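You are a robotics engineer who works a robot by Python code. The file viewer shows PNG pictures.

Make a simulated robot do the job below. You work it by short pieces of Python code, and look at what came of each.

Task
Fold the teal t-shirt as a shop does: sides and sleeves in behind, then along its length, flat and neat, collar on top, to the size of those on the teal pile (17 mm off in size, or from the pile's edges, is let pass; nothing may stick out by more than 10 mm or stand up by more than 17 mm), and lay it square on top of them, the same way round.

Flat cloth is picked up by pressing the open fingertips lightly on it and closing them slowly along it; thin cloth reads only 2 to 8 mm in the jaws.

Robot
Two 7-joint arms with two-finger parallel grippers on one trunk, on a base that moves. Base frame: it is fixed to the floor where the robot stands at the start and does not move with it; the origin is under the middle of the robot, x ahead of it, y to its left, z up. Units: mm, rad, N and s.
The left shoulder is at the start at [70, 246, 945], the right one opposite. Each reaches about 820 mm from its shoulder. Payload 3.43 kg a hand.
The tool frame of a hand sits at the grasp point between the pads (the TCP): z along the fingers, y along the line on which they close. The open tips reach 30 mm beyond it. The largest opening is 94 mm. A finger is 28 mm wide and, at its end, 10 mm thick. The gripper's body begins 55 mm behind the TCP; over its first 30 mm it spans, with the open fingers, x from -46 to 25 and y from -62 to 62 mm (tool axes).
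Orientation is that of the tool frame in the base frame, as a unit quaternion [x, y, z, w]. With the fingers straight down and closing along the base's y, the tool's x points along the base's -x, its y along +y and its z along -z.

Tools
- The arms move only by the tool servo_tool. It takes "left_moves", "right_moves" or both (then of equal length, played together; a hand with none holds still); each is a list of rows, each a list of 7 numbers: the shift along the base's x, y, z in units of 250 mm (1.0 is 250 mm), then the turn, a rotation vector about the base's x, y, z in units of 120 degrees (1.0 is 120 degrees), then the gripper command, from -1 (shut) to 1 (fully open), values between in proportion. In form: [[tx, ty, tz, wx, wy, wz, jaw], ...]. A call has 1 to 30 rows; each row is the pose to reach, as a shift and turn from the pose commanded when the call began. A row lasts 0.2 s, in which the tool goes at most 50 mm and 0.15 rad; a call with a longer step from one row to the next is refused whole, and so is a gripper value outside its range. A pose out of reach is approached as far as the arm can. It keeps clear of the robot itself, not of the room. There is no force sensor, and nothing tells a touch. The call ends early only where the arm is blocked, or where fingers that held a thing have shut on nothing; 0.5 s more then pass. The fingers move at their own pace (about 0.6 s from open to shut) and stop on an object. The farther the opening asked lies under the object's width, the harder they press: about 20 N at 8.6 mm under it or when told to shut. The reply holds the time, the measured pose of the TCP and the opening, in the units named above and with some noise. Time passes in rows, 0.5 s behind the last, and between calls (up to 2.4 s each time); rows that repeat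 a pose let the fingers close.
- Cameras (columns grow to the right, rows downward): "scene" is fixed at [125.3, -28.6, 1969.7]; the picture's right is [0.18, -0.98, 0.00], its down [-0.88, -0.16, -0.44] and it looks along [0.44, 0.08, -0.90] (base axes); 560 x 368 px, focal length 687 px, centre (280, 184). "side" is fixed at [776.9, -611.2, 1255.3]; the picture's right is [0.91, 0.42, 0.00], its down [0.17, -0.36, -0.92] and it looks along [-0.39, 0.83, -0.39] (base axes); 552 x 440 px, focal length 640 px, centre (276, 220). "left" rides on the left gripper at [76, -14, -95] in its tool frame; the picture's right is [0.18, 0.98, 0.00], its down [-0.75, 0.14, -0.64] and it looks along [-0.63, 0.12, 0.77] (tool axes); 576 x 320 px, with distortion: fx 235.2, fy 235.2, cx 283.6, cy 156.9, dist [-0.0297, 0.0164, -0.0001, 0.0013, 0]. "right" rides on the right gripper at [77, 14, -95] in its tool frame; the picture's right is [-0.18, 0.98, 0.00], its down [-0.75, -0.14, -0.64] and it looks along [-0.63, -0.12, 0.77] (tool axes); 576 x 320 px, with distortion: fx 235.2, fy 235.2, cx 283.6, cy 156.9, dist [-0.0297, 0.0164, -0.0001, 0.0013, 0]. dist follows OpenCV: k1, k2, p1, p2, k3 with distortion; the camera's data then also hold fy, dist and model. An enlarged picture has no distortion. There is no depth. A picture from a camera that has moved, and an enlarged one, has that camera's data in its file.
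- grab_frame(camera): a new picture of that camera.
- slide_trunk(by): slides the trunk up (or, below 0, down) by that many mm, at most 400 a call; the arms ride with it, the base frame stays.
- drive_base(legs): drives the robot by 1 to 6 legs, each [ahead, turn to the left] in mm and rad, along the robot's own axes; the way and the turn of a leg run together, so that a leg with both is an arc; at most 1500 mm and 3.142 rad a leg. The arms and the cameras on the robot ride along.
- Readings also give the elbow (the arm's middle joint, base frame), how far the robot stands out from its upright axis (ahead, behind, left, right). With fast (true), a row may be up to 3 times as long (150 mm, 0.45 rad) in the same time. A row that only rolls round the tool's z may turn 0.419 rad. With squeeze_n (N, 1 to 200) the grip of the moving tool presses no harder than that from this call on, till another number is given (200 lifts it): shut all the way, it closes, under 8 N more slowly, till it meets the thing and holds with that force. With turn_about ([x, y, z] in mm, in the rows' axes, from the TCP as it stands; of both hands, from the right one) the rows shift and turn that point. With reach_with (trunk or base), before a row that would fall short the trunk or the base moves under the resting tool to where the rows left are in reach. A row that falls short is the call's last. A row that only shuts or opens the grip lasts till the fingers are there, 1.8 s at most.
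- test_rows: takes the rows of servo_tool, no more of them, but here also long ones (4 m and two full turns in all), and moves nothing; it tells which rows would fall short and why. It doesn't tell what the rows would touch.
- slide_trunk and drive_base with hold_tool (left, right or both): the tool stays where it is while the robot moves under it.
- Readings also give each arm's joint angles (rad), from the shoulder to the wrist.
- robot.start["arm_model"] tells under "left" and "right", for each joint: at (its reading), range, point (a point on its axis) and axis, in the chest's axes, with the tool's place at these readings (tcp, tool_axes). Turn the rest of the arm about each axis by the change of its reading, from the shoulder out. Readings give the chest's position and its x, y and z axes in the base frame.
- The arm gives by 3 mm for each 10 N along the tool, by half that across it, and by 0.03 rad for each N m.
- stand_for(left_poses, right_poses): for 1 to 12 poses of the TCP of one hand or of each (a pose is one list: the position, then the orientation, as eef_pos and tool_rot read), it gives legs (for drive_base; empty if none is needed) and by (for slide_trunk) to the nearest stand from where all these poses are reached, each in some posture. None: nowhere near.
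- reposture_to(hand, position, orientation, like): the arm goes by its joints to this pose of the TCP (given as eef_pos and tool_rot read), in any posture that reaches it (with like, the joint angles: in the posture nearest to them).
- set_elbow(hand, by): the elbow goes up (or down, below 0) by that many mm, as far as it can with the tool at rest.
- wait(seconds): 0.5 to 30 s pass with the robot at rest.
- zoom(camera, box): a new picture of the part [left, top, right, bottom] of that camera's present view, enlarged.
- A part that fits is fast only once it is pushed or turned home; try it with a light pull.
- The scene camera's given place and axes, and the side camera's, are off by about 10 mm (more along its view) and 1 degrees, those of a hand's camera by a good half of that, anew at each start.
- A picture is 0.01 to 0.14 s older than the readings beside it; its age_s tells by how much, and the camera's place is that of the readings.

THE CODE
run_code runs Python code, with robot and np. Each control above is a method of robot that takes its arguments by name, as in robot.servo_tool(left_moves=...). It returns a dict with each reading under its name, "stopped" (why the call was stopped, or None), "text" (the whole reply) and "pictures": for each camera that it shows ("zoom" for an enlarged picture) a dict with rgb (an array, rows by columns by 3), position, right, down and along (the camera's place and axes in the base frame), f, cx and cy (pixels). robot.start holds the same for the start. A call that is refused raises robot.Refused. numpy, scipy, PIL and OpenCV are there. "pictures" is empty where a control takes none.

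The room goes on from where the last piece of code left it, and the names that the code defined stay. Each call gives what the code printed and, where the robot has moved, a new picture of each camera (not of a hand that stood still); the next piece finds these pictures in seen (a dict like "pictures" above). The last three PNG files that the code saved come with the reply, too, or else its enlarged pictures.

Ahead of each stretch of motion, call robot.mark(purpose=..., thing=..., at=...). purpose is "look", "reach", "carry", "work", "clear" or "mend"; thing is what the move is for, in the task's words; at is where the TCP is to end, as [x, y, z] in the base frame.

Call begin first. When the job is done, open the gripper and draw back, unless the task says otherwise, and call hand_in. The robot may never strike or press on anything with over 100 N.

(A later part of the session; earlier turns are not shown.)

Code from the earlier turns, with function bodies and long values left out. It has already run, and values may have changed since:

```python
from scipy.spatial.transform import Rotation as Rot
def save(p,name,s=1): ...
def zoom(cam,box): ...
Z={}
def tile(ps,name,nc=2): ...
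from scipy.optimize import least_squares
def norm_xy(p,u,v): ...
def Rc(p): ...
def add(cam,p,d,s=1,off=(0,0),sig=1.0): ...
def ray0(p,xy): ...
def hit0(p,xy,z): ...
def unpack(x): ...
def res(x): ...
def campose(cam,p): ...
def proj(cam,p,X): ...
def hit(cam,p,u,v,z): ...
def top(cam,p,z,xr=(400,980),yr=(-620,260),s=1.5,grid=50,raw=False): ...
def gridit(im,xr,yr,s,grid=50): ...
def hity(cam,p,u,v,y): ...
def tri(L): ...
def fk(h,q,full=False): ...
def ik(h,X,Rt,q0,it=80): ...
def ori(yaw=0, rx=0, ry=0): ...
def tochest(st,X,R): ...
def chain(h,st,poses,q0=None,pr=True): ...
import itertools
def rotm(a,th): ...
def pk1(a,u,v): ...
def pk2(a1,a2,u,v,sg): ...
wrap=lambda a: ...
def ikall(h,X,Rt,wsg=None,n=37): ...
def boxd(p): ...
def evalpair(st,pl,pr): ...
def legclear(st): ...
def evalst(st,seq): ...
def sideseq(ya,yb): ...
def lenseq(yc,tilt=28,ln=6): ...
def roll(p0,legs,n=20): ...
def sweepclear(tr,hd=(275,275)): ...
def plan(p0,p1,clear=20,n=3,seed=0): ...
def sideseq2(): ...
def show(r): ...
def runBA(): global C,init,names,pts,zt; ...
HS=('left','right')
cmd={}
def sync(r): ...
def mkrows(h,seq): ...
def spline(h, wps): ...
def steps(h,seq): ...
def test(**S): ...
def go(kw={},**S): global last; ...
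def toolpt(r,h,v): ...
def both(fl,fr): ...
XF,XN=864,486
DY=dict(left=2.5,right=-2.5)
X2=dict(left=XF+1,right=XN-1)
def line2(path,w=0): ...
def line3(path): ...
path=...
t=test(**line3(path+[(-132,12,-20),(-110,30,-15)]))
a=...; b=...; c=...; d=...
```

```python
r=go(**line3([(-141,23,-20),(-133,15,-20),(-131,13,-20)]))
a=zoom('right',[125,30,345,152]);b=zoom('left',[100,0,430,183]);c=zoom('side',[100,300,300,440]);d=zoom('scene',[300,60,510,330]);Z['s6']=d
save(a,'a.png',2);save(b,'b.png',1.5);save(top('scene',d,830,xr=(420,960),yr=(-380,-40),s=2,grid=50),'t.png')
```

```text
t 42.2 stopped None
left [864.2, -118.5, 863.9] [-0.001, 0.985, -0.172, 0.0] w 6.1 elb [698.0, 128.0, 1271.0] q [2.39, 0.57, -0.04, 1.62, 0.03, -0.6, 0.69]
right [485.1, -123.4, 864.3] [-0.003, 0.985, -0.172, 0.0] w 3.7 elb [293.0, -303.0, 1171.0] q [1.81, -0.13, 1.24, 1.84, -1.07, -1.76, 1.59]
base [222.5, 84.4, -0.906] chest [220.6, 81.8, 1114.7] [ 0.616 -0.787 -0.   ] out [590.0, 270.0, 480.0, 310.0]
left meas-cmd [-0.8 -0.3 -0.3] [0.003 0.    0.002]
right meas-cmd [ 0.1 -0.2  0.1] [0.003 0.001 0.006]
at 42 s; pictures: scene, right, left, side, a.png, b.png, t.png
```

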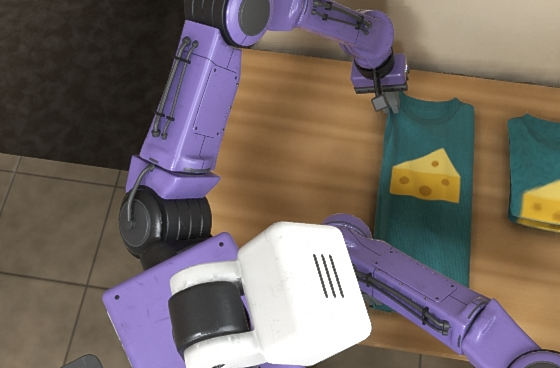

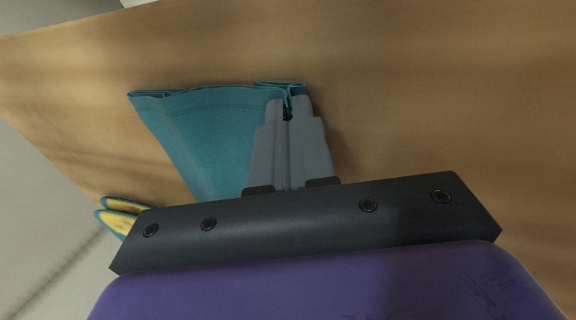

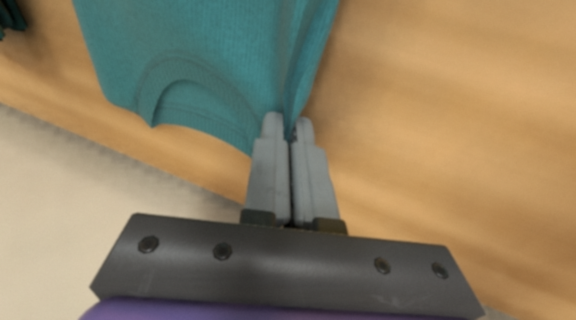

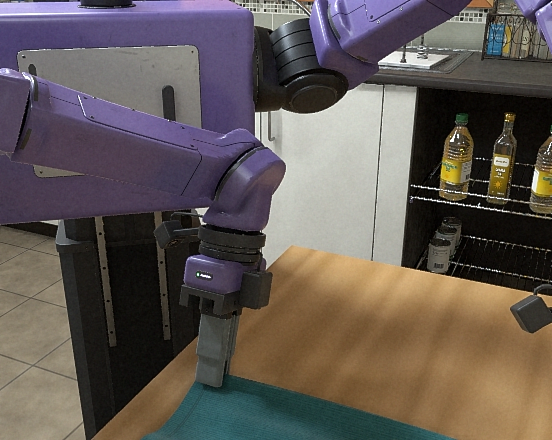

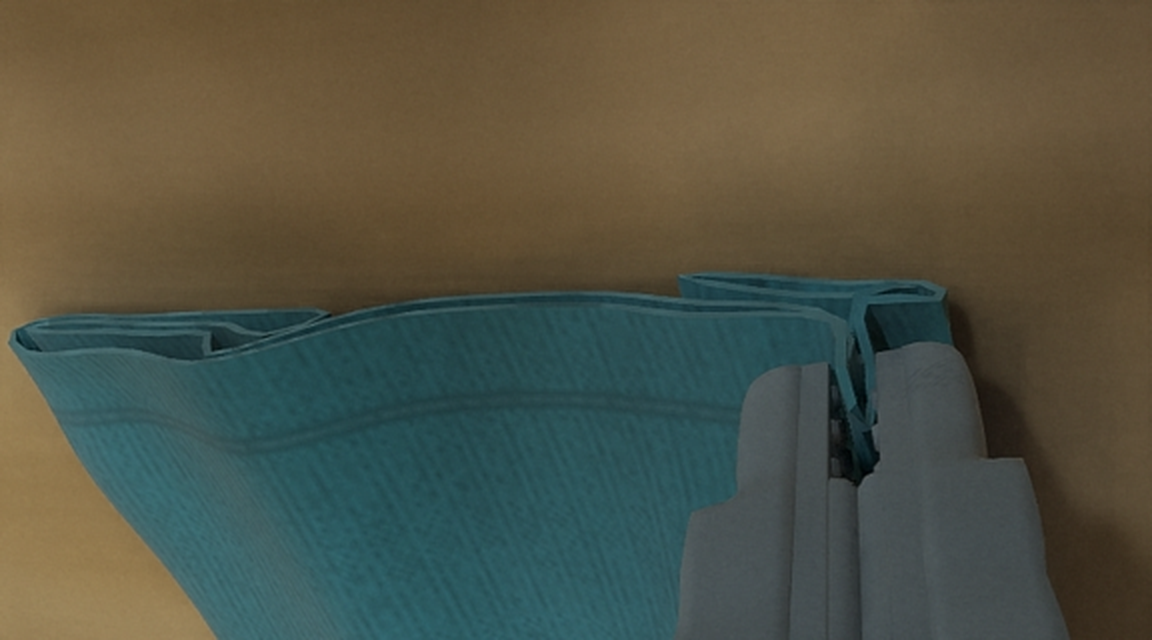

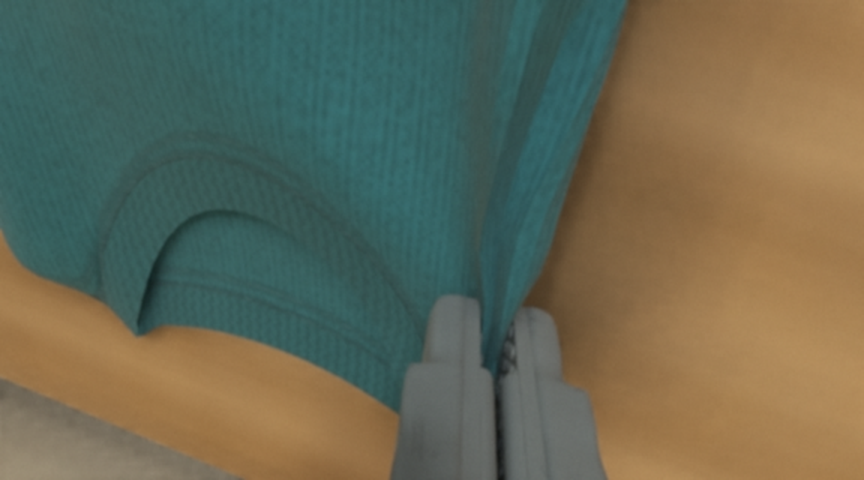

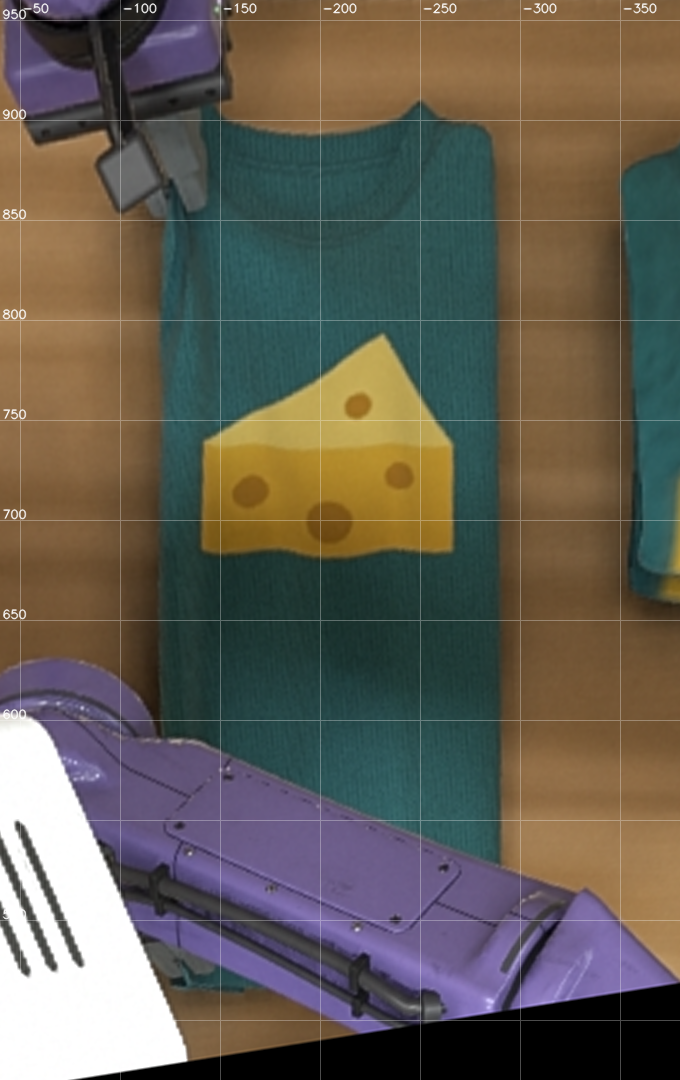

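```python
OBS=np.array([[590,197],[590,229],[622,197],[590,-560],[400,-545],[370,-545],[300,-560],[115,-335],[0,-335],[-100,-335],[-200,-335],[115,-450]],float)
def tippose(x,y,z,yaw,ln,t):
    R=ori(yaw,ln,-t);return (np.array([x,y,z],float)-30*R.apply([0,0,1]),R)
def lenseq2(ln=4):
    f=lambda x,y,z,t:(tippose(x,y+70,z,-90,-ln,t),tippose(x,y-70,z,90,ln,t))
    return [f(680,-200,826,0),f(880,-200,1040,22),f(890,-434,1085,32),f(675,-434,875,35),f(640,-434,930,30)]
R_=[]
for st in itertools.product((240,260,280,300),(-140,-110,-80,-50,-20,10),(-.2,-.3,-.4,-.5,-.6),(170,)):
    c0=sweepclear(np.array([st[:3]]),(275,255))[0]
    if c0<15:continue
    m,c=evalst(st,lenseq2())
    if m>0:R_.append((min(m,c/100),m,c,c0,st))
R_.sort(reverse=True)
for r_ in R_[:15]:print(np.round(r_[:4],2),r_[4])
for st in [R_[0][4],R_[3][4]]:
    print(st)
    for i,h in enumerate(HS):
        for p in lenseq2():
            x,rr=tochest(st,*p[i]);o,W=ikall(h,x,rr);b=o[o[:,-1].argmax()];print(h,p[i][0].round(),b.round(2).tolist())
```

```text
[ 0.31  0.31 56.01 74.22] (280, -50, -0.5, 170)
[ 0.29  0.29 57.86 44.12] (280, -80, -0.4, 170)
[ 0.27  0.27 57.86 36.34] (260, -80, -0.4, 170)
[ 0.27  0.27 57.86 83.8 ] (300, -50, -0.5, 170)
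[ 0.25  0.25 57.86 16.49] (280, -110, -0.4, 170)
[ 0.25  0.25 57.86 51.91] (300, -80, -0.4, 170)
[ 0.23  0.23 57.86 47.89] (280, -80, -0.5, 170)
[ 0.19  0.19 57.23 28.55] (240, -80, -0.4, 170)
[ 0.19  0.19 52.75 74.47] (300, -20, -0.5, 170)
[ 0.19  0.19 57.86 24.28] (300, -110, -0.4, 170)
[ 0.18  0.18 57.86 57.48] (300, -80, -0.5, 170)
[ 0.17  0.17 53.98 84.68] (300, -50, -0.6, 170)
[ 0.17  0.17 57.86 79.54] (300, -50, -0.4, 170)
[ 0.16  0.16 56.51 38.3 ] (260, -80, -0.5, 170)
[ 0.16  0.16 57.86 21.56] (280, -110, -0.5, 170)
(280, -50, -0.5, 170)
left [ 680. -128.  856.] [2.49, 0.14, 0.42, 2.2, -0.65, -0.5, 0.04, 266.08, 274.38, 213.19, 0.31]
left [ 869. -128. 1068.] [2.2, 0.8, 1.17, 1.79, -0.99, -1.71, 0.36, 254.74, 435.51, 121.41, 0.72]
left [ 874. -362. 1110.] [1.86, -0.03, 1.58, 0.83, -1.27, -1.91, 0.35, 346.0, 207.92, 83.64, 0.37]
left [ 658. -362.  900.] [1.36, -0.05, 1.58, 1.52, -1.55, -2.26, 1.22, 351.38, 201.61, -58.69, 0.35]
left [ 625. -362.  956.] [1.57, -0.08, 1.58, 1.56, -1.25, -2.25, 1.3, 356.1, 193.65, 0.78, 0.32]
right [ 680. -272.  856.] [1.38, 0.39, 1.58, 1.68, -1.14, -1.79, -0.22, 344.4, -328.1, -51.26, 0.79]
right [ 869. -272. 1068.] [1.82, -0.03, 1.58, 0.89, -1.0, -1.61, -0.66, 349.55, -207.42, 70.72, 0.37]
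right [ 874. -506. 1110.] [2.16, -0.07, 0.17, 0.61, 0.53, -1.24, -1.68, 326.4, -222.23, 135.49, 0.31]
right [ 658. -506.  900.] [2.05, 1.06, 0.83, 1.96, -1.47, -0.7, -0.99, 222.3, -487.35, 57.68, 0.55]
right [ 625. -506.  956.] [2.44, 1.04, 0.58, 2.05, -1.15, -0.83, -1.08, 191.74, -487.77, 107.33, 0.47]
(300, -50, -0.5, 170)
left [ 680. -128.  856.] [2.54, 0.04, 0.42, 2.25, -0.53, -0.42, -0.04, 255.39, 246.04, 224.32, 0.27]
left [ 869. -128. 1068.] [2.3, 0.79, 1.08, 1.86, -0.96, -1.66, 0.39, 245.48, 433.45, 137.32, 0.66]
left [ 874. -362. 1110.] [1.87, -0.0, 1.58, 0.92, -1.24, -1.95, 0.44, 346.06, 215.3, 86.47, 0.4]
left [ 658. -362.  900.] [1.35, -0.08, 1.58, 1.54, -1.51, -2.32, 1.29, 349.2, 192.95, -61.78, 0.32]
left [ 625. -362.  956.] [1.57, -0.11, 1.58, 1.57, -1.22, -2.29, 1.36, 354.16, 184.01, 0.8, 0.29]
right [ 680. -272.  856.] [1.77, 0.37, 1.17, 1.77, -1.01, -1.37, -0.36, 346.77, -324.23, 44.26, 0.74]
right [ 869. -272. 1068.] [1.82, 0.06, 1.58, 1.06, -1.01, -1.61, -0.58, 351.23, -233.16, 73.46, 0.46]
right [ 874. -506. 1110.] [2.21, 0.15, 0.58, 0.83, -0.03, -1.15, -1.54, 316.58, -272.53, 152.25, 0.53]
right [ 658. -506.  900.] [2.2, 1.07, 0.67, 2.03, -1.48, -0.64, -1.0, 208.19, -491.86, 72.37, 0.48]
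right [ 625. -506.  956.] [2.54, 1.1, 0.5, 2.11, -1.17, -0.84, -1.08, 173.13, -497.64, 104.11, 0.4]
at 42 s; pictures: none, as the robot has not moved
```

```python
ST2=np.array([290,-60,-0.47]);cur=np.array([220.6,81.8,-0.907])
def carry_pose(X,R,frm,to):
    Rr=Rot.from_euler('z',to[2]-frm[2]);X=np.array(X,float)
    return Rr.apply(X-[frm[0],frm[1],0])+[to[0],to[1],0],Rr*R
hov=dict(left=tippose(680,-122,940,-90,-4,0),right=tippose(680,-278,940,90,4,0))
pre={h:carry_pose(*hov[h],ST2,cur) for h in HS};print({h:(pre[h][0].round(),pre[h][1].as_euler('xyz',degrees=True).round()) for h in HS})
rel=line3([(-126,13,-20,0),(-124,13,-20,0),(-118,14,-20,18),(-109,13,-20,34),(-99,16,-20,42),(-92,42,-18,50)])
sv={h:list(cmd[h]) for h in HS};T={}
for h in HS:
    cmd[h]=list(rel[h][-1]);X0,R0,_=cmd[h];X1,R1=pre[h];n=16;T[h]=[]
    for k in range(1,n+1):
        u=k/n;s=0.85*u+0.15*(3*u*u-2*u**3);e=3*u*u-2*u**3
        X=X0+(X1-X0)*(e if h=='left' else 1-(1-u)**2);X[2]=X0[2]+(X1[2]-X0[2])*(1-(1-u)**4)
        T[h].append((X,R0*Rot.from_rotvec((R0.inv()*R1).as_rotvec()*s),50+12*u))
    cmd[h]=sv[h]
ALL={h:rel[h]+T[h] for h in HS}
t=test(**ALL)
print([round(np.linalg.norm(a[0]-b[0])) for a,b in zip(ALL['left'],ALL['right'])])
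for n in(2,3):
    try:
        L,c,cl=plan(cur,ST2,n=n,clear=10);print(L.round(3).tolist(),c,cl);print(roll(cur,L,2).round(2))
    except Exception as e:print(e)
```

```text
{'left': (array([ 549., -138.,  970.]), array([180.,   4.,  65.])), 'right': (array([ 481., -283.,  970.]), array([-180.,    4., -115.]))}
{'left': (22, (np.float64(30.1), 0.135)), 'right': (22, (np.float64(29.6), 0.079))}
every row is in reach
[380, 380, 380, 380, 380, 380, 378, 371, 359, 342, 323, 302, 280, 257, 235, 215, 198, 184, 173, 166, 162, 160]
[[209.591, -0.272], [-53.862, 0.709]] 1.8416169974947767 9.999982927098813
[[220.6   81.8   -0.91]
 [279.36  -4.88  -1.04]
 [325.8  -98.73  -1.18]
 [311.37 -76.16  -0.82]
 [290.   -60.    -0.47]]
[[47.064, -0.214], [137.058, 0.085], [-27.948, 0.567]] 1.592745601025667 7.369420557124727
[[220.6   81.8   -0.91]
 [234.08  62.52  -1.01]
 [245.41  41.92  -1.12]
 [276.48 -19.16  -1.08]
 [310.12 -78.86  -1.04]
 [301.4  -68.    -0.75]
 [290.   -60.    -0.47]]
at 42 s; pictures: scene, side
```

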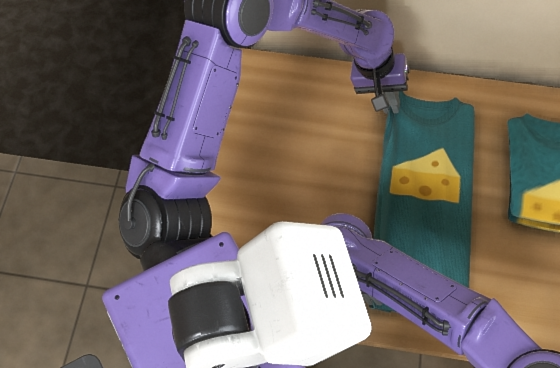

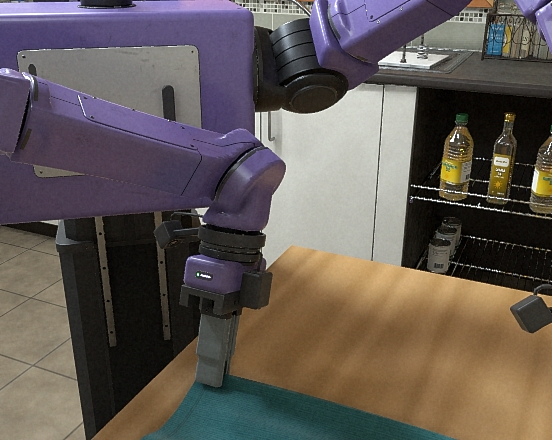

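```python
robot.mark(purpose='clear',thing='teal t-shirt, let go of the left fold',at=rel['left'][-1][0].round().tolist())
r=go(**rel)
a=zoom('right',[95,30,345,169]);b=zoom('left',[60,0,390,183]);c=zoom('side',[100,300,400,440]);d=zoom('scene',[300,60,510,330]);Z['s6']=d
save(a,'a.png',2);save(b,'b.png',1.5);save(top('scene',d,830,xr=(420,960),yr=(-380,-40),s=2,grid=50),'t.png')
```

```text
t 44.6 stopped None
left [864.4, -80.4, 893.4] [-0.002, 0.987, -0.158, 0.002] w 50.3 elb [684.0, 158.0, 1295.0] q [2.55, 0.59, -0.15, 1.72, -0.01, -0.66, 0.72]
right [484.8, -85.4, 893.2] [-0.002, 0.988, -0.157, 0.001] w 49.6 elb [302.0, -286.0, 1184.0] q [1.85, -0.19, 1.33, 1.84, -0.96, -1.81, 1.65]
base [222.5, 84.4, -0.906] chest [221.0, 82.1, 1114.2] [ 0.617 -0.787 -0.   ] out [570.0, 270.0, 500.0, 310.0]
left meas-cmd [-0.6 -0.2 -0.1] [-0.003 -0.003  0.005]
right meas-cmd [-0.2 -0.2 -0.3] [-0.001 -0.001  0.004]
at 45 s; pictures: scene, right, left, side, a.png, b.png, t.png
```

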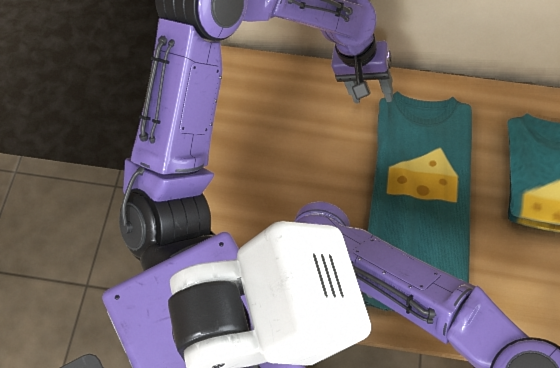

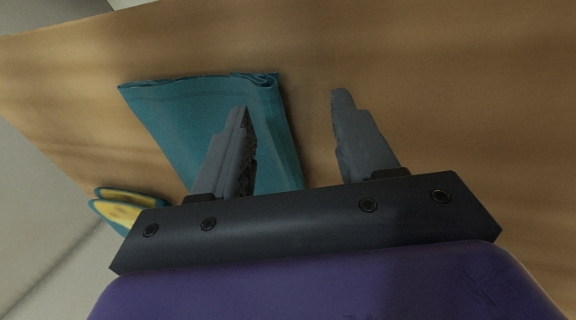

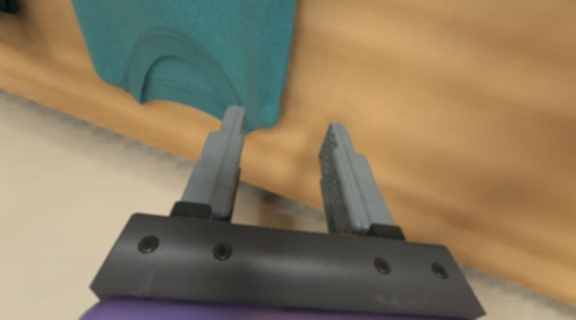

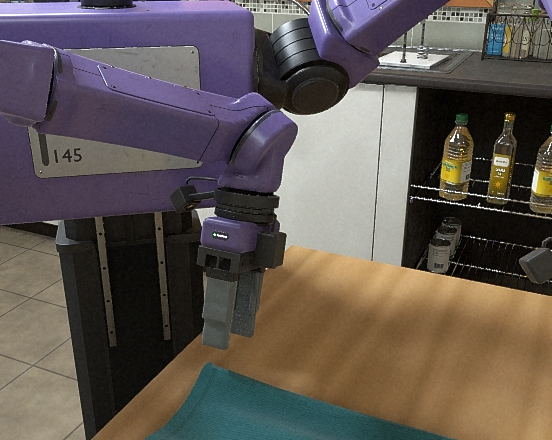

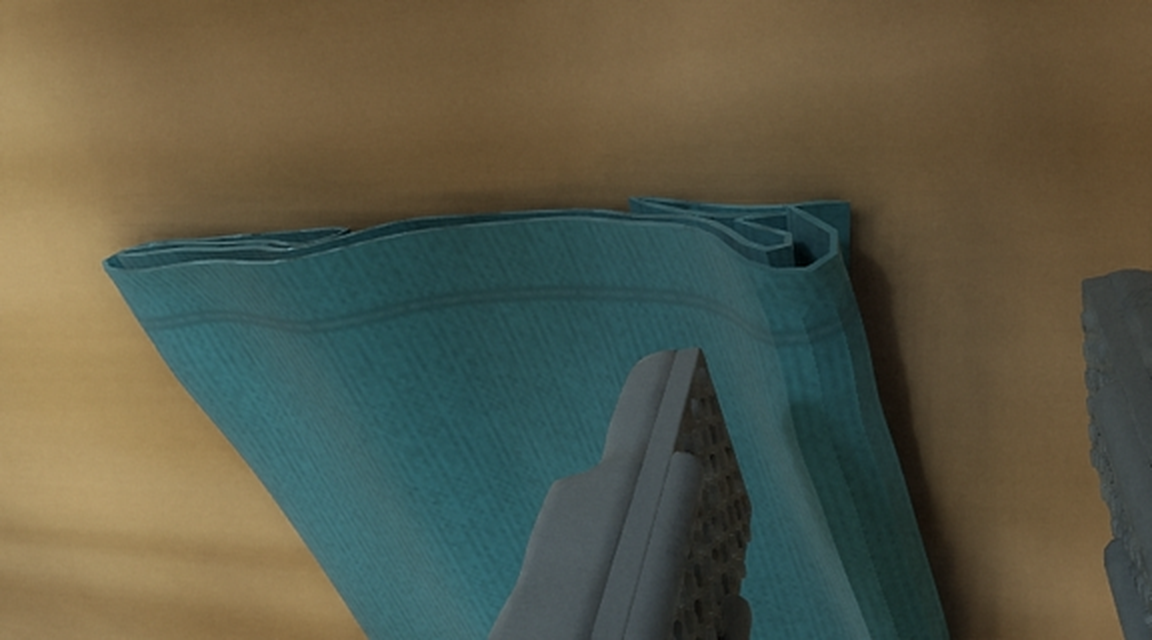

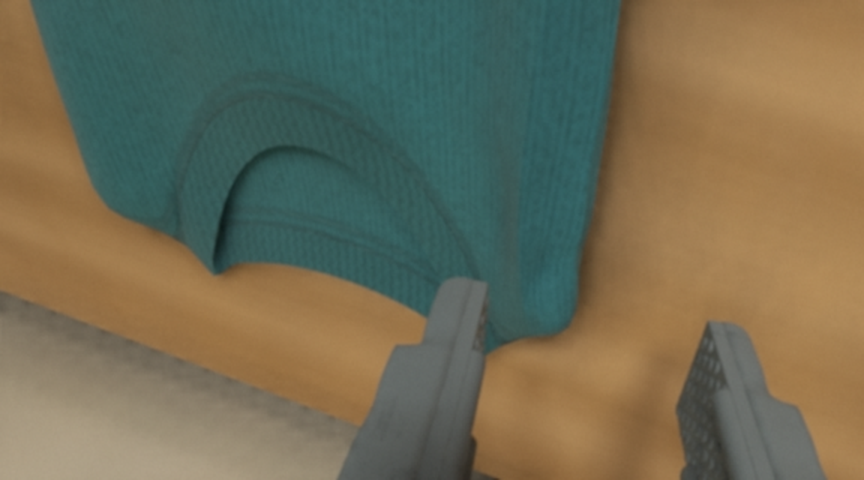

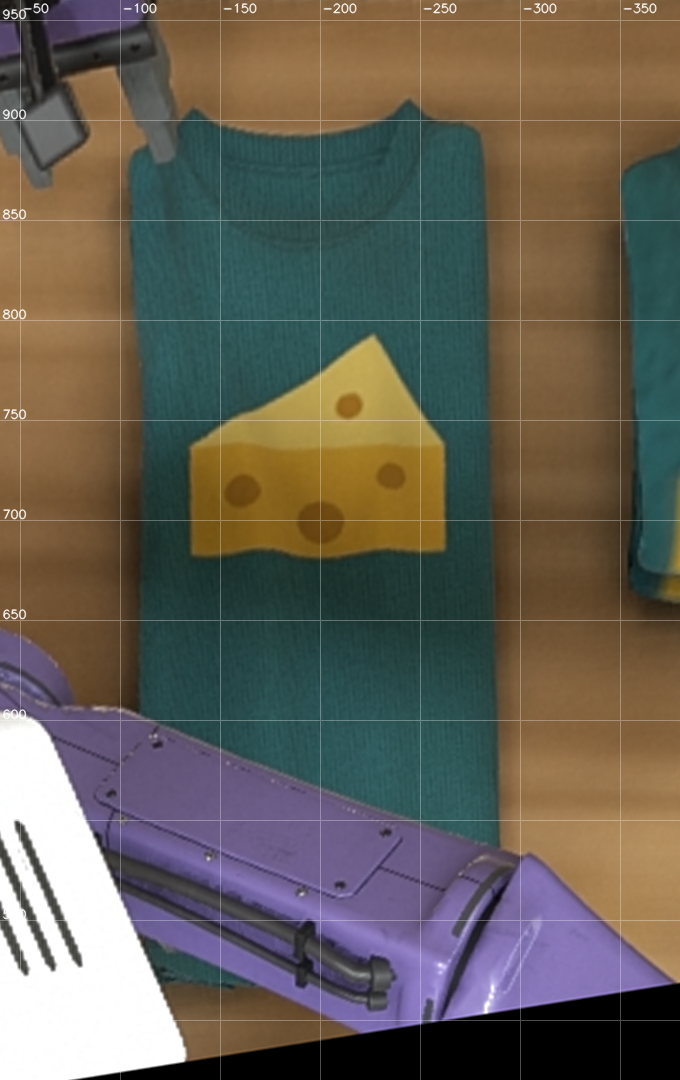

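```python
ST2=np.array([298,-48,-0.5])
hov=dict(left=tippose(680,-120,940,-90,-4,0),right=tippose(680,-276,940,90,4,0))
pre={h:carry_pose(*hov[h],ST2,cur) for h in HS}
T={}
for h in HS:
    X0,R0,_=cmd[h];X1,R1=pre[h];n=15;T[h]=[]
    for k in range(1,n+1):
        u=k/n;s=0.92*u+0.08*(3*u*u-2*u**3);e=3*u*u-2*u**3
        X=X0+(X1-X0)*(e if h=='left' else 1-(1-u)**2);X[2]=X0[2]+(X1[2]-X0[2])*(1-(1-u)**4)
        T[h].append((X,R0*Rot.from_rotvec((R0.inv()*R1).as_rotvec()*s),50+12*u))
t=test(**T)
o,R=campose('side',seen['side']);Rb=Rot.from_euler('z',cur[2]).inv()
for uv in((203,300),(200,232),(60,240)):
    d=Rb.apply(R@np.r_[norm_xy(seen['side'],*uv),1]);oo=Rb.apply(o-[cur[0],cur[1],0]);print(uv,[(oo+d*(x-oo[0])/d[0]).round().tolist() for x in(0,-60,-120)])
if 'every row' in t['text']:
    robot.mark(purpose='reach',thing='teal t-shirt, middle of the strip',at=[680,-128,856])
    r=go(**T);S7=dict(seen)
    d=zoom('scene',[330,70,510,230]);Z['s7']=d;save(d,'a.png',2)
```

```text
{'left': (15, (np.float64(32.6), 0.138)), 'right': (15, (np.float64(31.2), 0.084))}
every row is in reach
(203, 300) [[0.0, 103.0, 743.0], [-60.0, 109.0, 708.0], [-120.0, 115.0, 674.0]]
(200, 232) [[0.0, 103.0, 861.0], [-60.0, 109.0, 834.0], [-120.0, 115.0, 808.0]]
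(60, 240) [[0.0, -99.0, 868.0], [-60.0, -107.0, 842.0], [-120.0, -115.0, 816.0]]
t 48.8 stopped None
left [543.2, -134.1, 970.2] [0.833, 0.552, -0.029, 0.021] w 62.2 elb [600.0, 139.0, 1366.0] q [2.79, 0.36, 0.55, 2.28, -0.42, -0.9, 0.1]
right [479.3, -280.8, 970.2] [-0.548, 0.836, 0.021, 0.028] w 61.9 elb [161.0, -401.0, 1110.0] q [1.54, 0.45, 1.73, 1.78, -0.83, -2.06, -0.04]
base [222.5, 84.4, -0.906] chest [220.6, 81.9, 1114.6] [ 0.616 -0.787 -0.   ] out [510.0, 270.0, 410.0, 410.0]
left meas-cmd [-0.5 -0.5  0.3] [-0.003 -0.002  0.007]
right meas-cmd [-1.  -0.1  0.3] [ 0.002  0.004 -0.003]
at 49 s; pictures: scene, right, left, side, a.png
```

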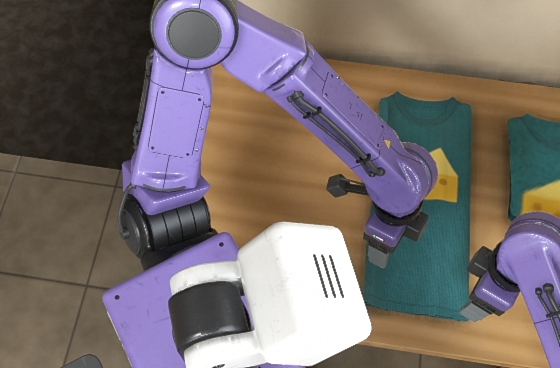

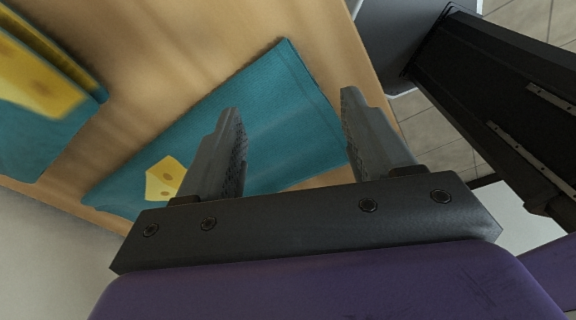

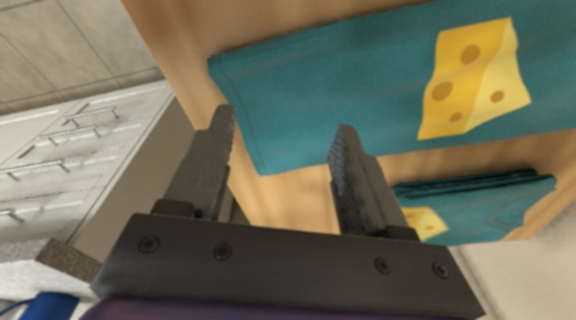

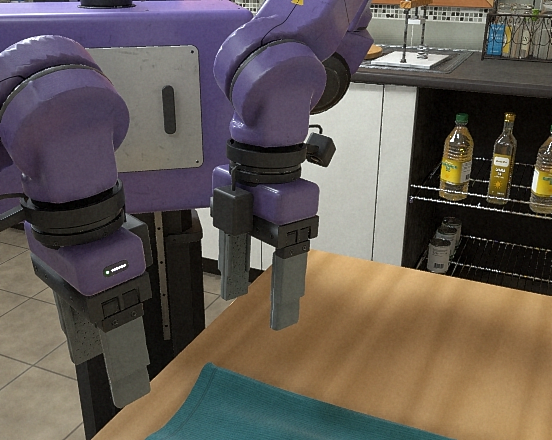

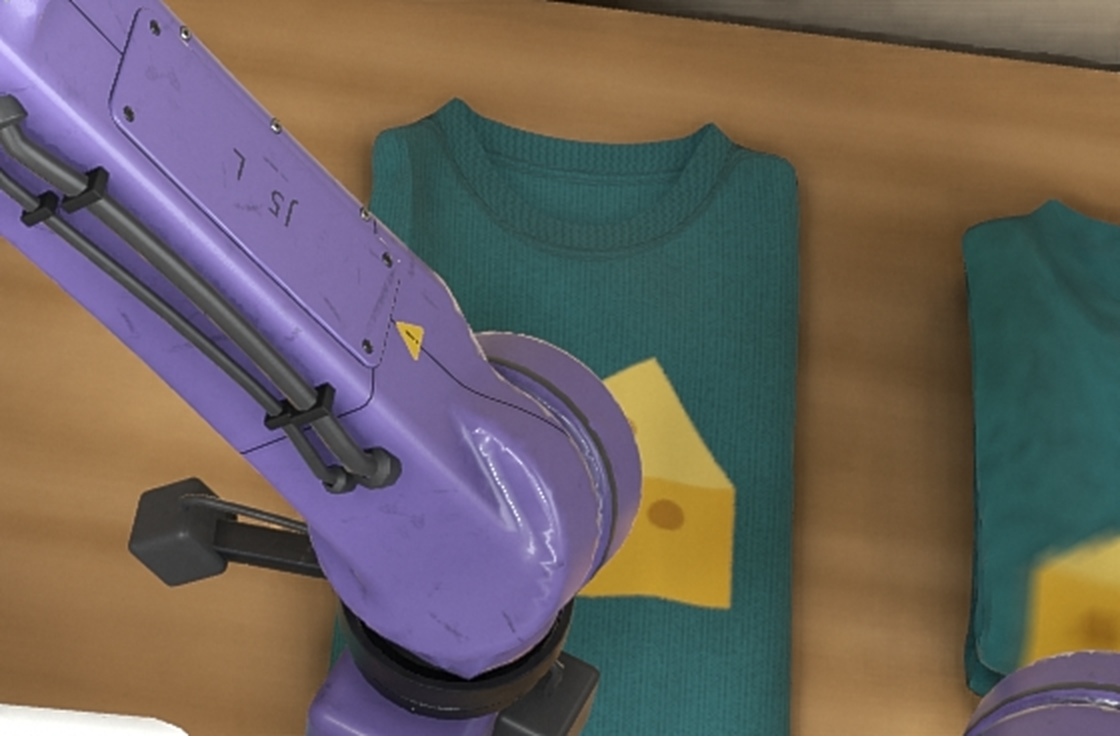

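```python
Z['ct2']=zoom('left',[0,50,260,320]);Z['bs']=zoom('right',[330,0,510,110]);Z['l7']=zoom('left',[390,0,576,160]);Z['l7h']=zoom('left',[190,35,350,190])
tile([Z['ct2'],Z['bs'],Z['l7'],Z['l7h']],'c.png')
p=S7['left']
for z in(0,100):print('foot',hit('left',p,163,81,z).round())
o,R=campose('left',p)
for uv in((48,238),(40,260),(72,248)):
    d=R@np.r_[norm_xy(p,*uv),1];print(uv,[(o+d*(x-o[0])/d[0]).round().tolist() for x in(105,120,135)])
Rb=Rot.from_euler('z',cur[2]).inv()
for uv in((385,97),(418,88),(480,12),(362,0),(352,18)):
    print(uv,[Rb.apply(hit('right',S7['right'],*uv,z)-[cur[0],cur[1],0]).round().tolist() for z in(150,250,350)])
```

```text
tile 576 320
foot [1378. -950.    0.]
foot [1318. -861.  100.]
(48, 238) [[105.0, 525.0, 1153.0], [120.0, 512.0, 1149.0], [135.0, 499.0, 1145.0]]
(40, 260) [[105.0, 485.0, 1105.0], [120.0, 473.0, 1102.0], [135.0, 461.0, 1100.0]]
(72, 248) [[105.0, 450.0, 1155.0], [120.0, 438.0, 1151.0], [135.0, 427.0, 1147.0]]
(385, 97) [[454.0, 427.0, 150.0], [426.0, 385.0, 250.0], [397.0, 342.0, 350.0]]
(418, 88) [[356.0, 465.0, 150.0], [339.0, 418.0, 250.0], [323.0, 371.0, 350.0]]
(480, 12) [[139.0, 370.0, 150.0], [148.0, 334.0, 250.0], [158.0, 298.0, 350.0]]
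(362, 0) [[330.0, 131.0, 150.0], [317.0, 123.0, 250.0], [303.0, 116.0, 350.0]]
(352, 18) [[379.0, 147.0, 150.0], [360.0, 138.0, 250.0], [340.0, 129.0, 350.0]]
at 49 s; pictures: c.png
```

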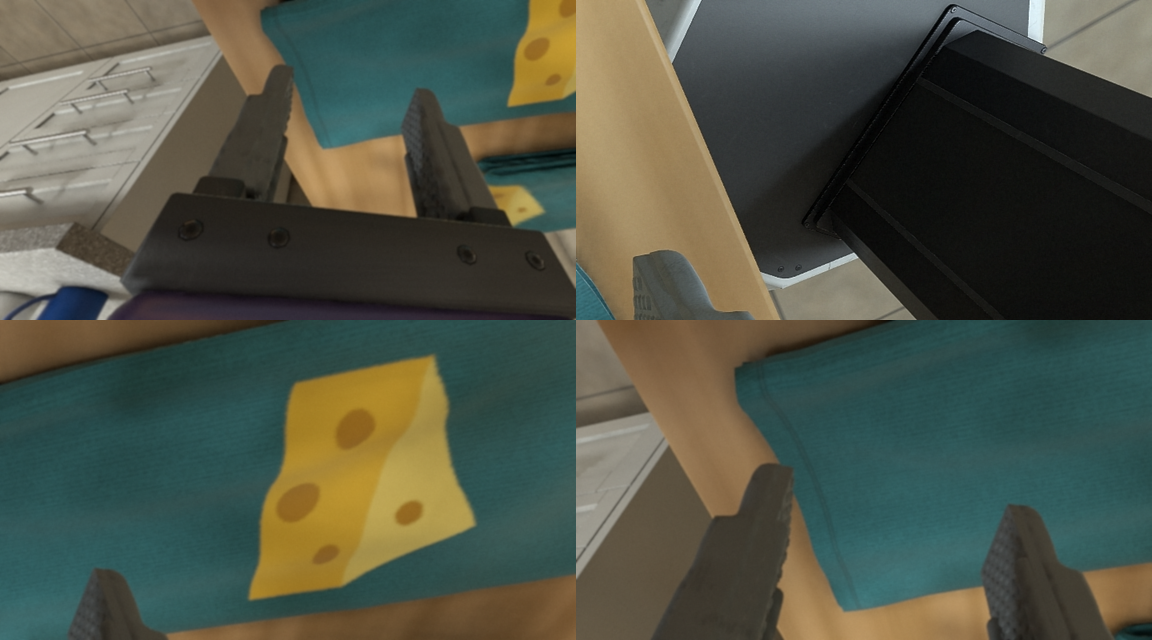

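```python
S7=dict(seen);p=S7['left'];print(p['position'])
for z in(0,100):print('foot',hit('left',p,163,81,z).round())
o,R=campose('left',p)
for uv in((48,238),(40,260),(72,248)):
    d=R@np.r_[norm_xy(p,*uv),1];print(uv,[(o+d*(x-o[0])/d[0]).round().tolist() for x in(105,120,135)])
for uv in((385,97),(418,88),(480,12),(362,0),(352,18)):
    print(uv,[Rb.apply(hit('right',S7['right'],*uv,z)-[cur[0],cur[1],0]).round().tolist() for z in(150,250,350)])
for n,a,b in(('cBR',(731/2,608/2),(249,599-320)),('cAp',(654/2,357/2),(477,526-320)),('cRT',(735/2,489/2),(344,586-320)),('hR',(666/2,514/2),(326,554-320))):
    print(n,tri([('scene',Z['s7'],*a),('left',Z['l7'],*b)]))
for n,a,b in(('cBL',(191,555),(293,383-320)),('cLT',(191,445),(435,354-320)),('hB',(320,522),(298,501-320)),('hL',(242,491),(355,428-320)),('hT',(349,405),(409,512-320))):
    X=np.array([960-a[1]/2,-40-a[0]/2,830]);uv=proj('scene',Z['s6'],X)
    print(n,tri([('scene',Z['s6'],*uv),('left',Z['l7'],*b)]))
```

```text
[ 561.8  -52.4 1058.9]
foot [-115. -420.    0.]
foot [ -51. -384.  100.]
(48, 238) [[105.0, -318.0, 874.0], [120.0, -309.0, 880.0], [135.0, -300.0, 886.0]]
(40, 260) [[105.0, -330.0, 905.0], [120.0, -321.0, 910.0], [135.0, -311.0, 915.0]]
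(72, 248) [[105.0, -363.0, 871.0], [120.0, -353.0, 877.0], [135.0, -342.0, 883.0]]
(385, 97) [[-113.0, 247.0, 150.0], [-49.0, 209.0, 250.0], [15.0, 172.0, 350.0]]
(418, 88) [[-224.0, 167.0, 150.0], [-148.0, 138.0, 250.0], [-71.0, 109.0, 350.0]]
(480, 12) [[-237.0, -133.0, 150.0], [-159.0, -129.0, 250.0], [-82.0, -125.0, 350.0]]
(362, 0) [[170.0, -39.0, 150.0], [203.0, -46.0, 250.0], [237.0, -52.0, 350.0]]
(352, 18) [[175.0, 18.0, 150.0], [208.0, 6.0, 250.0], [241.0, -7.0, 350.0]]
cBR (array([ 685.3, -263.2,  829.4]), [0.1, 0.1])
cAp (array([ 787.1, -225. ,  840.2]), [0.0, 0.0])
cRT (array([ 737.5, -261.7,  831.9]), [0.6, 0.6])
hR (array([ 721.7, -235.4,  830.9]), [0.1, 0.1])
cBL (array([ 681.8, -135.4,  830.9]), [0.2, 0.2])
cLT (array([ 736.2, -135.2,  832.7]), [0.2, 0.2])
hB (array([ 701.6, -200.8,  824.6]), [0.1, 0.1])
hL (array([ 712.4, -160.5,  834.2]), [0.1, 0.1])
hT (array([ 755.6, -214.1,  833. ]), [0.2, 0.2])
at 49 s; pictures: none, as the robot has not moved
```

```python
s=least_squares(lambda x:(roll(cur,[[35,x[0]],[x[1],0],[28,x[2]]])[-1]-ST2)*[1,1,200],[-.2,85,.6]).x
legs=[[35,float(s[0])],[float(s[1]),0],[28,float(s[2])]];print(legs)
robot.mark(purpose='reach',thing='teal t-shirt, middle of the strip',at=[680,-118,970])
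r=robot.drive_base(legs=legs);show(r);last=r;sync(r)
```

```text
[[35, -0.20473055730716527], [89.61611108952347, 0], [28, 0.6117305573071663]]
t 52.8 stopped None
left [679.8, -115.9, 970.6] [0.702, 0.711, -0.023, 0.026] w 62.2 elb [622.0, 157.0, 1366.0] q [2.79, 0.36, 0.55, 2.28, -0.42, -0.9, 0.1]
right [680.7, -276.3, 969.8] [0.711, -0.702, -0.024, -0.024] w 61.9 elb [436.0, -514.0, 1110.0] q [1.53, 0.45, 1.73, 1.78, -0.83, -2.05, -0.05]
base [295.1, -45.4, -0.493] chest [297.9, -47.4, 1114.6] [ 0.88  -0.474 -0.   ] out [510.0, 270.0, 400.0, 410.0]
at 53 s; pictures: scene, right, left, side
```

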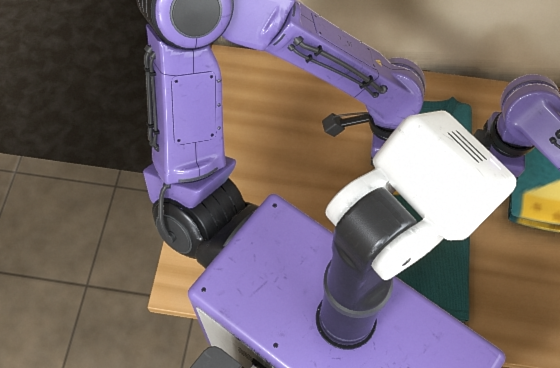

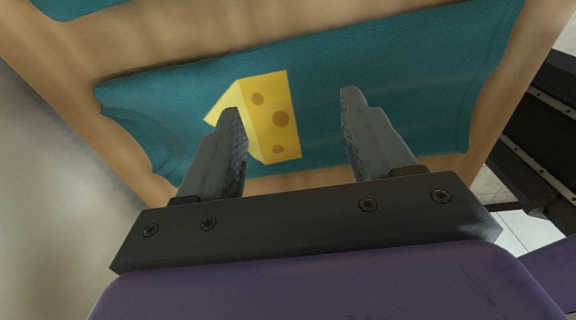

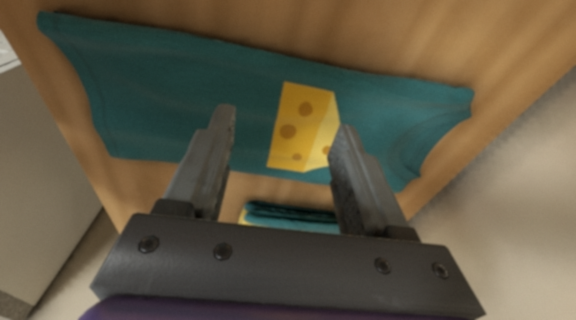

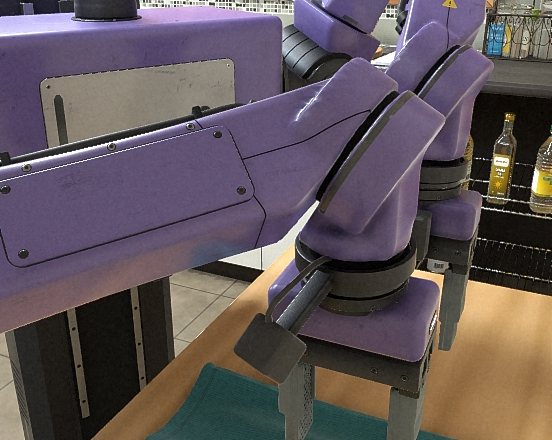

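```python
S8=dict(seen)
Z['l8']=zoom('left',[20,0,490,261]);Z['r8']=zoom('right',[80,0,530,250])
a=top('left',Z['l8'],829,xr=(440,940),yr=(-320,-80),s=2.4,grid=20);b=top('right',Z['r8'],829,xr=(440,940),yr=(-320,-80),s=2.4,grid=20)
save(np.hstack([a,b]),'t.png')
a=zoom('left',[25,0,165,78]);b=zoom('left',[180,20,340,109]);c=zoom('left',[350,55,490,133]);d=zoom('right',[200,30,360,119])
tile([a,b,c,d],'c.png')
```

```text
tile 576 320
at 53 s; pictures: t.png, c.png
```

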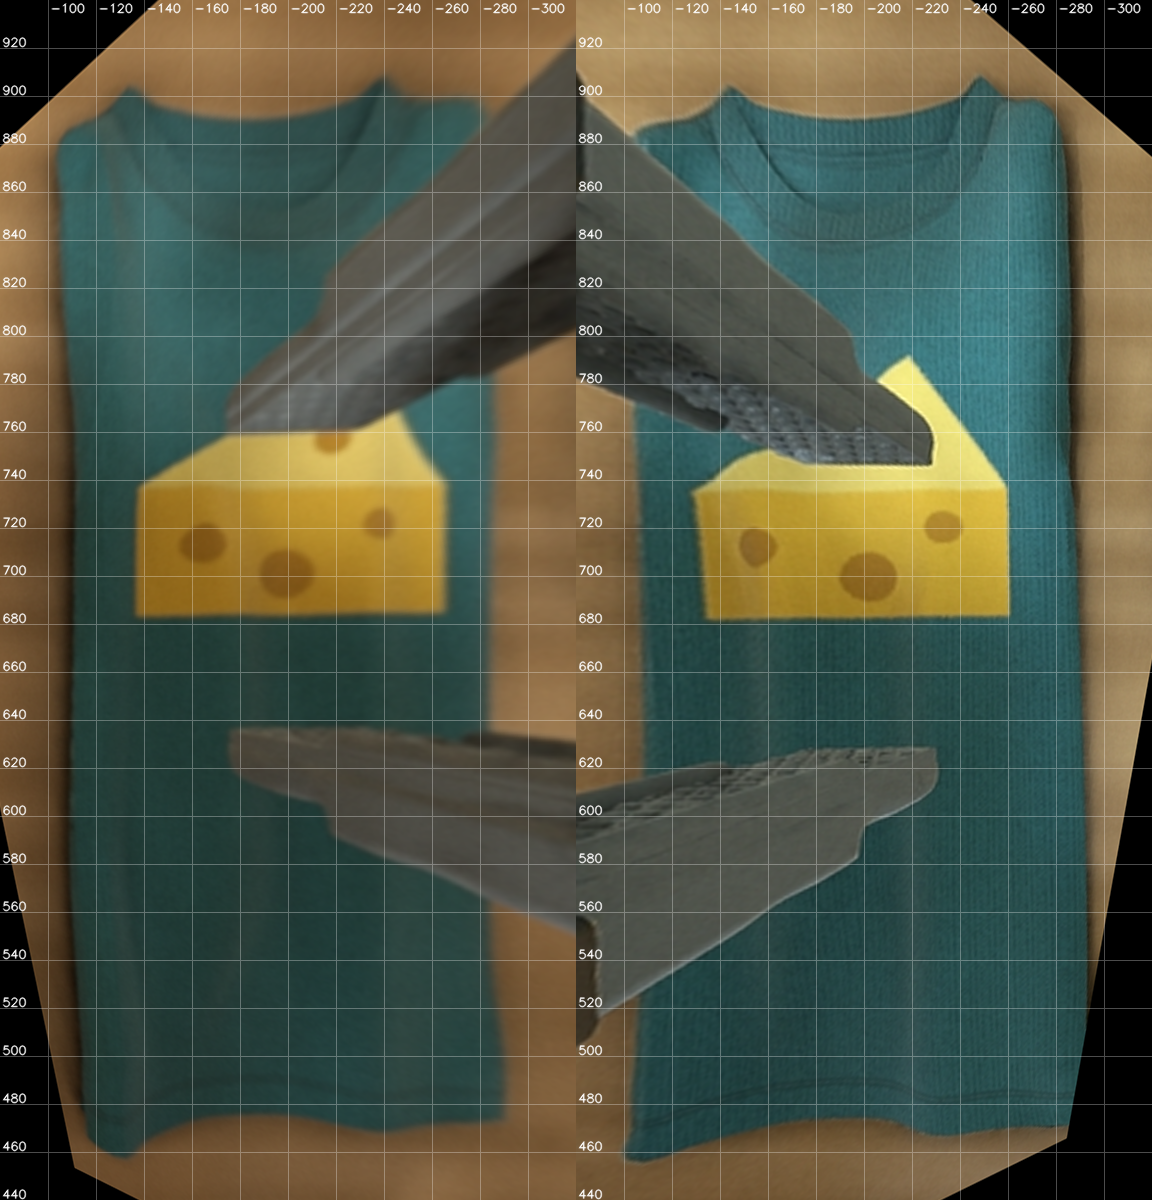

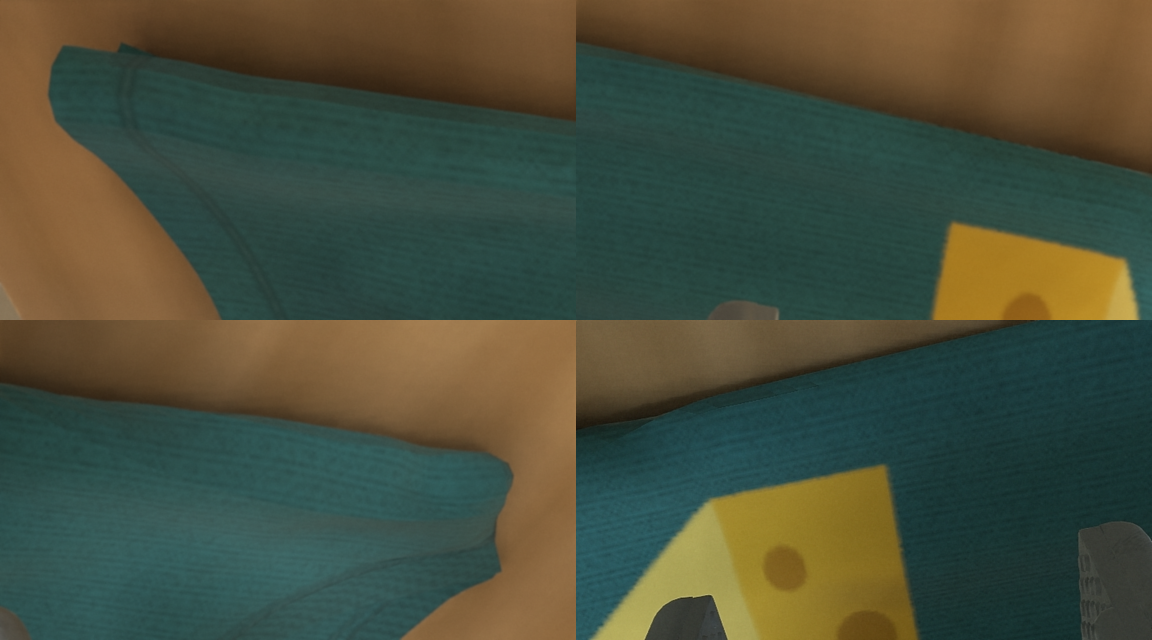

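```python
PX=dict(left=678.3,right=681.7);PY=dict(left=-131.,right=-268.);YAW=dict(left=-90+1.4,right=90+1.4);LN=dict(left=-3,right=3)
def tp(h,z,w): return (*tippose(PX[h],PY[h],z,YAW[h],LN[h],0),w)
S={h:spline(h,[(3,*tp(h,850,62)),(5,*tp(h,828,62)),(6,*tp(h,823,62))]) for h in HS}
# dry run of the whole fold and carry
def fp(h,x,yc,z,t,w=0,yaw=0):
    sg=1 if h=='left' else -1
    return (*tippose(x-sg*68.5*np.sin(np.radians(yaw)),yc+sg*68.5,z,-90*sg+yaw,LN[h],t),w)
W=[(720,-199,880,5),(800,-198,970,14),(872,-197,1040,22),(880,-240,1085,26),(880,-330,1095,28),(880,-434,1085,30),(780,-434,975,32),(680,-434,880,35)]
t=test(**{h:S[h]+[fp(h,*w) for w in W] for h in HS})
if 'every row' in t['text']:
    robot.mark(purpose='reach',thing='teal t-shirt, pinch the middle of the strip',at=[678,-131,853])
    r=go(**S)
    a=zoom('left',[170,40,410,173]);b=zoom('right',[170,30,410,163]);tile([a,b],'c.png')
```

```text
{'left': (14, (np.float64(149.7), 0.157)), 'right': (14, (np.float64(149.7), 0.157))}
every row is in reach
t 54.4 stopped None
left [678.3, -129.4, 854.8] [0.699, 0.714, -0.019, 0.019] w 62.2 elb [654.0, 55.0, 1330.0] q [2.5, 0.09, 0.46, 2.22, -0.65, -0.5, 0.12]
right [681.2, -269.8, 854.9] [0.715, -0.699, -0.019, -0.021] w 61.9 elb [432.0, -506.0, 1041.0] q [1.29, 0.43, 1.67, 1.76, -1.18, -1.9, -0.17]
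base [295.1, -45.4, -0.493] chest [297.3, -47.1, 1114.4] [ 0.88  -0.474  0.   ] out [500.0, 270.0, 330.0, 400.0]
left meas-cmd [0.  0.  1.8] [-0.001 -0.001 -0.003]
right meas-cmd [-0.5 -0.2  1.9] [ 0.004 -0.002 -0.002]
tile 576 320
at 54 s; pictures: scene, right, left, side, c.png
```

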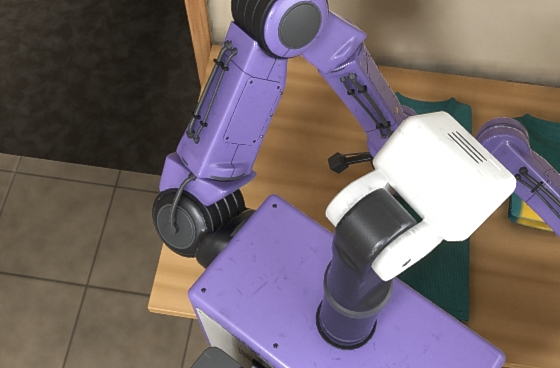

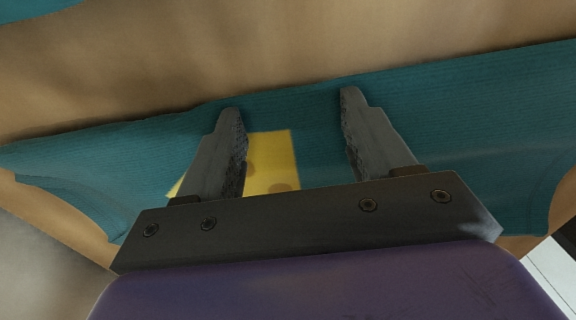

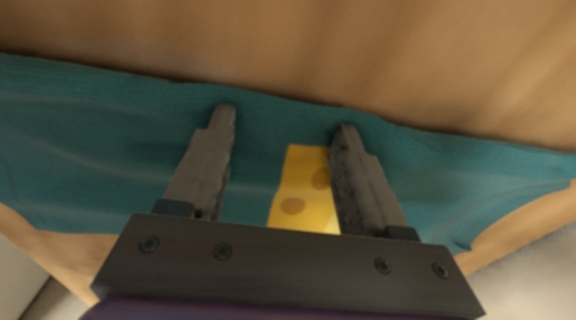

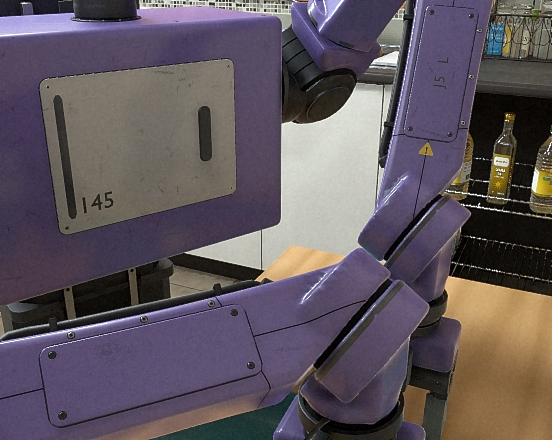

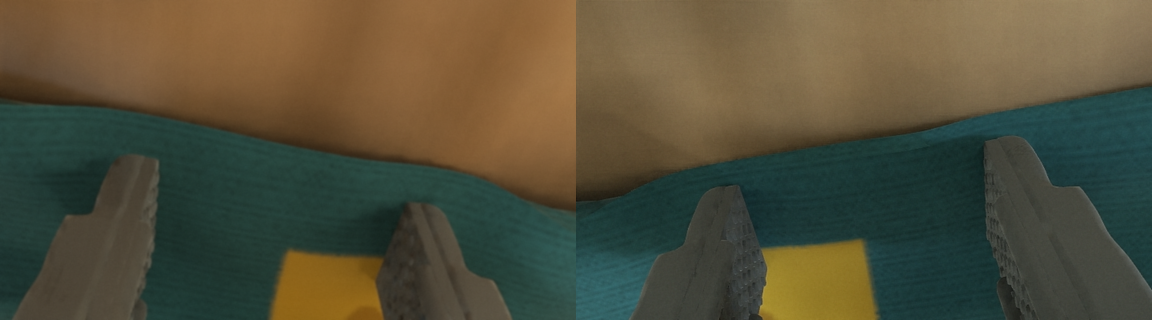

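```python
S={h:[tp(h,z,w) for z,w in((821.8,62),(821.8,55),(821.8,48),(821.8,41),(821.8,34),(822,27),(822.2,20),(822.5,0))] for h in HS}
r=go(**S)
a=zoom('left',[190,50,390,161]);b=zoom('right',[190,40,390,151]);a2=zoom('left',[0,0,576,320]);b2=zoom('right',[0,0,576,320]);tile([a,b,a2,b2],'c.png')
```

```text
t 57.3 stopped None
left [677.7, -129.7, 854.6] [0.7, 0.714, -0.018, 0.021] w 8.2 elb [652.0, 54.0, 1331.0] q [2.5, 0.08, 0.46, 2.22, -0.65, -0.49, 0.12]
right [681.2, -269.1, 854.9] [0.717, -0.697, -0.016, -0.02] w 8.2 elb [433.0, -505.0, 1042.0] q [1.3, 0.43, 1.67, 1.76, -1.18, -1.89, -0.17]
base [295.1, -45.4, -0.493] chest [296.9, -46.9, 1114.1] [ 0.88  -0.474  0.001] out [500.0, 270.0, 330.0, 400.0]
left meas-cmd [-0.6 -0.3  2.1] [-0.003 -0.005 -0.005]
right meas-cmd [-0.5  0.5  2.4] [-0.001 -0.005  0.004]
tile 576 320
at 57 s; pictures: scene, right, left, side, c.png
```

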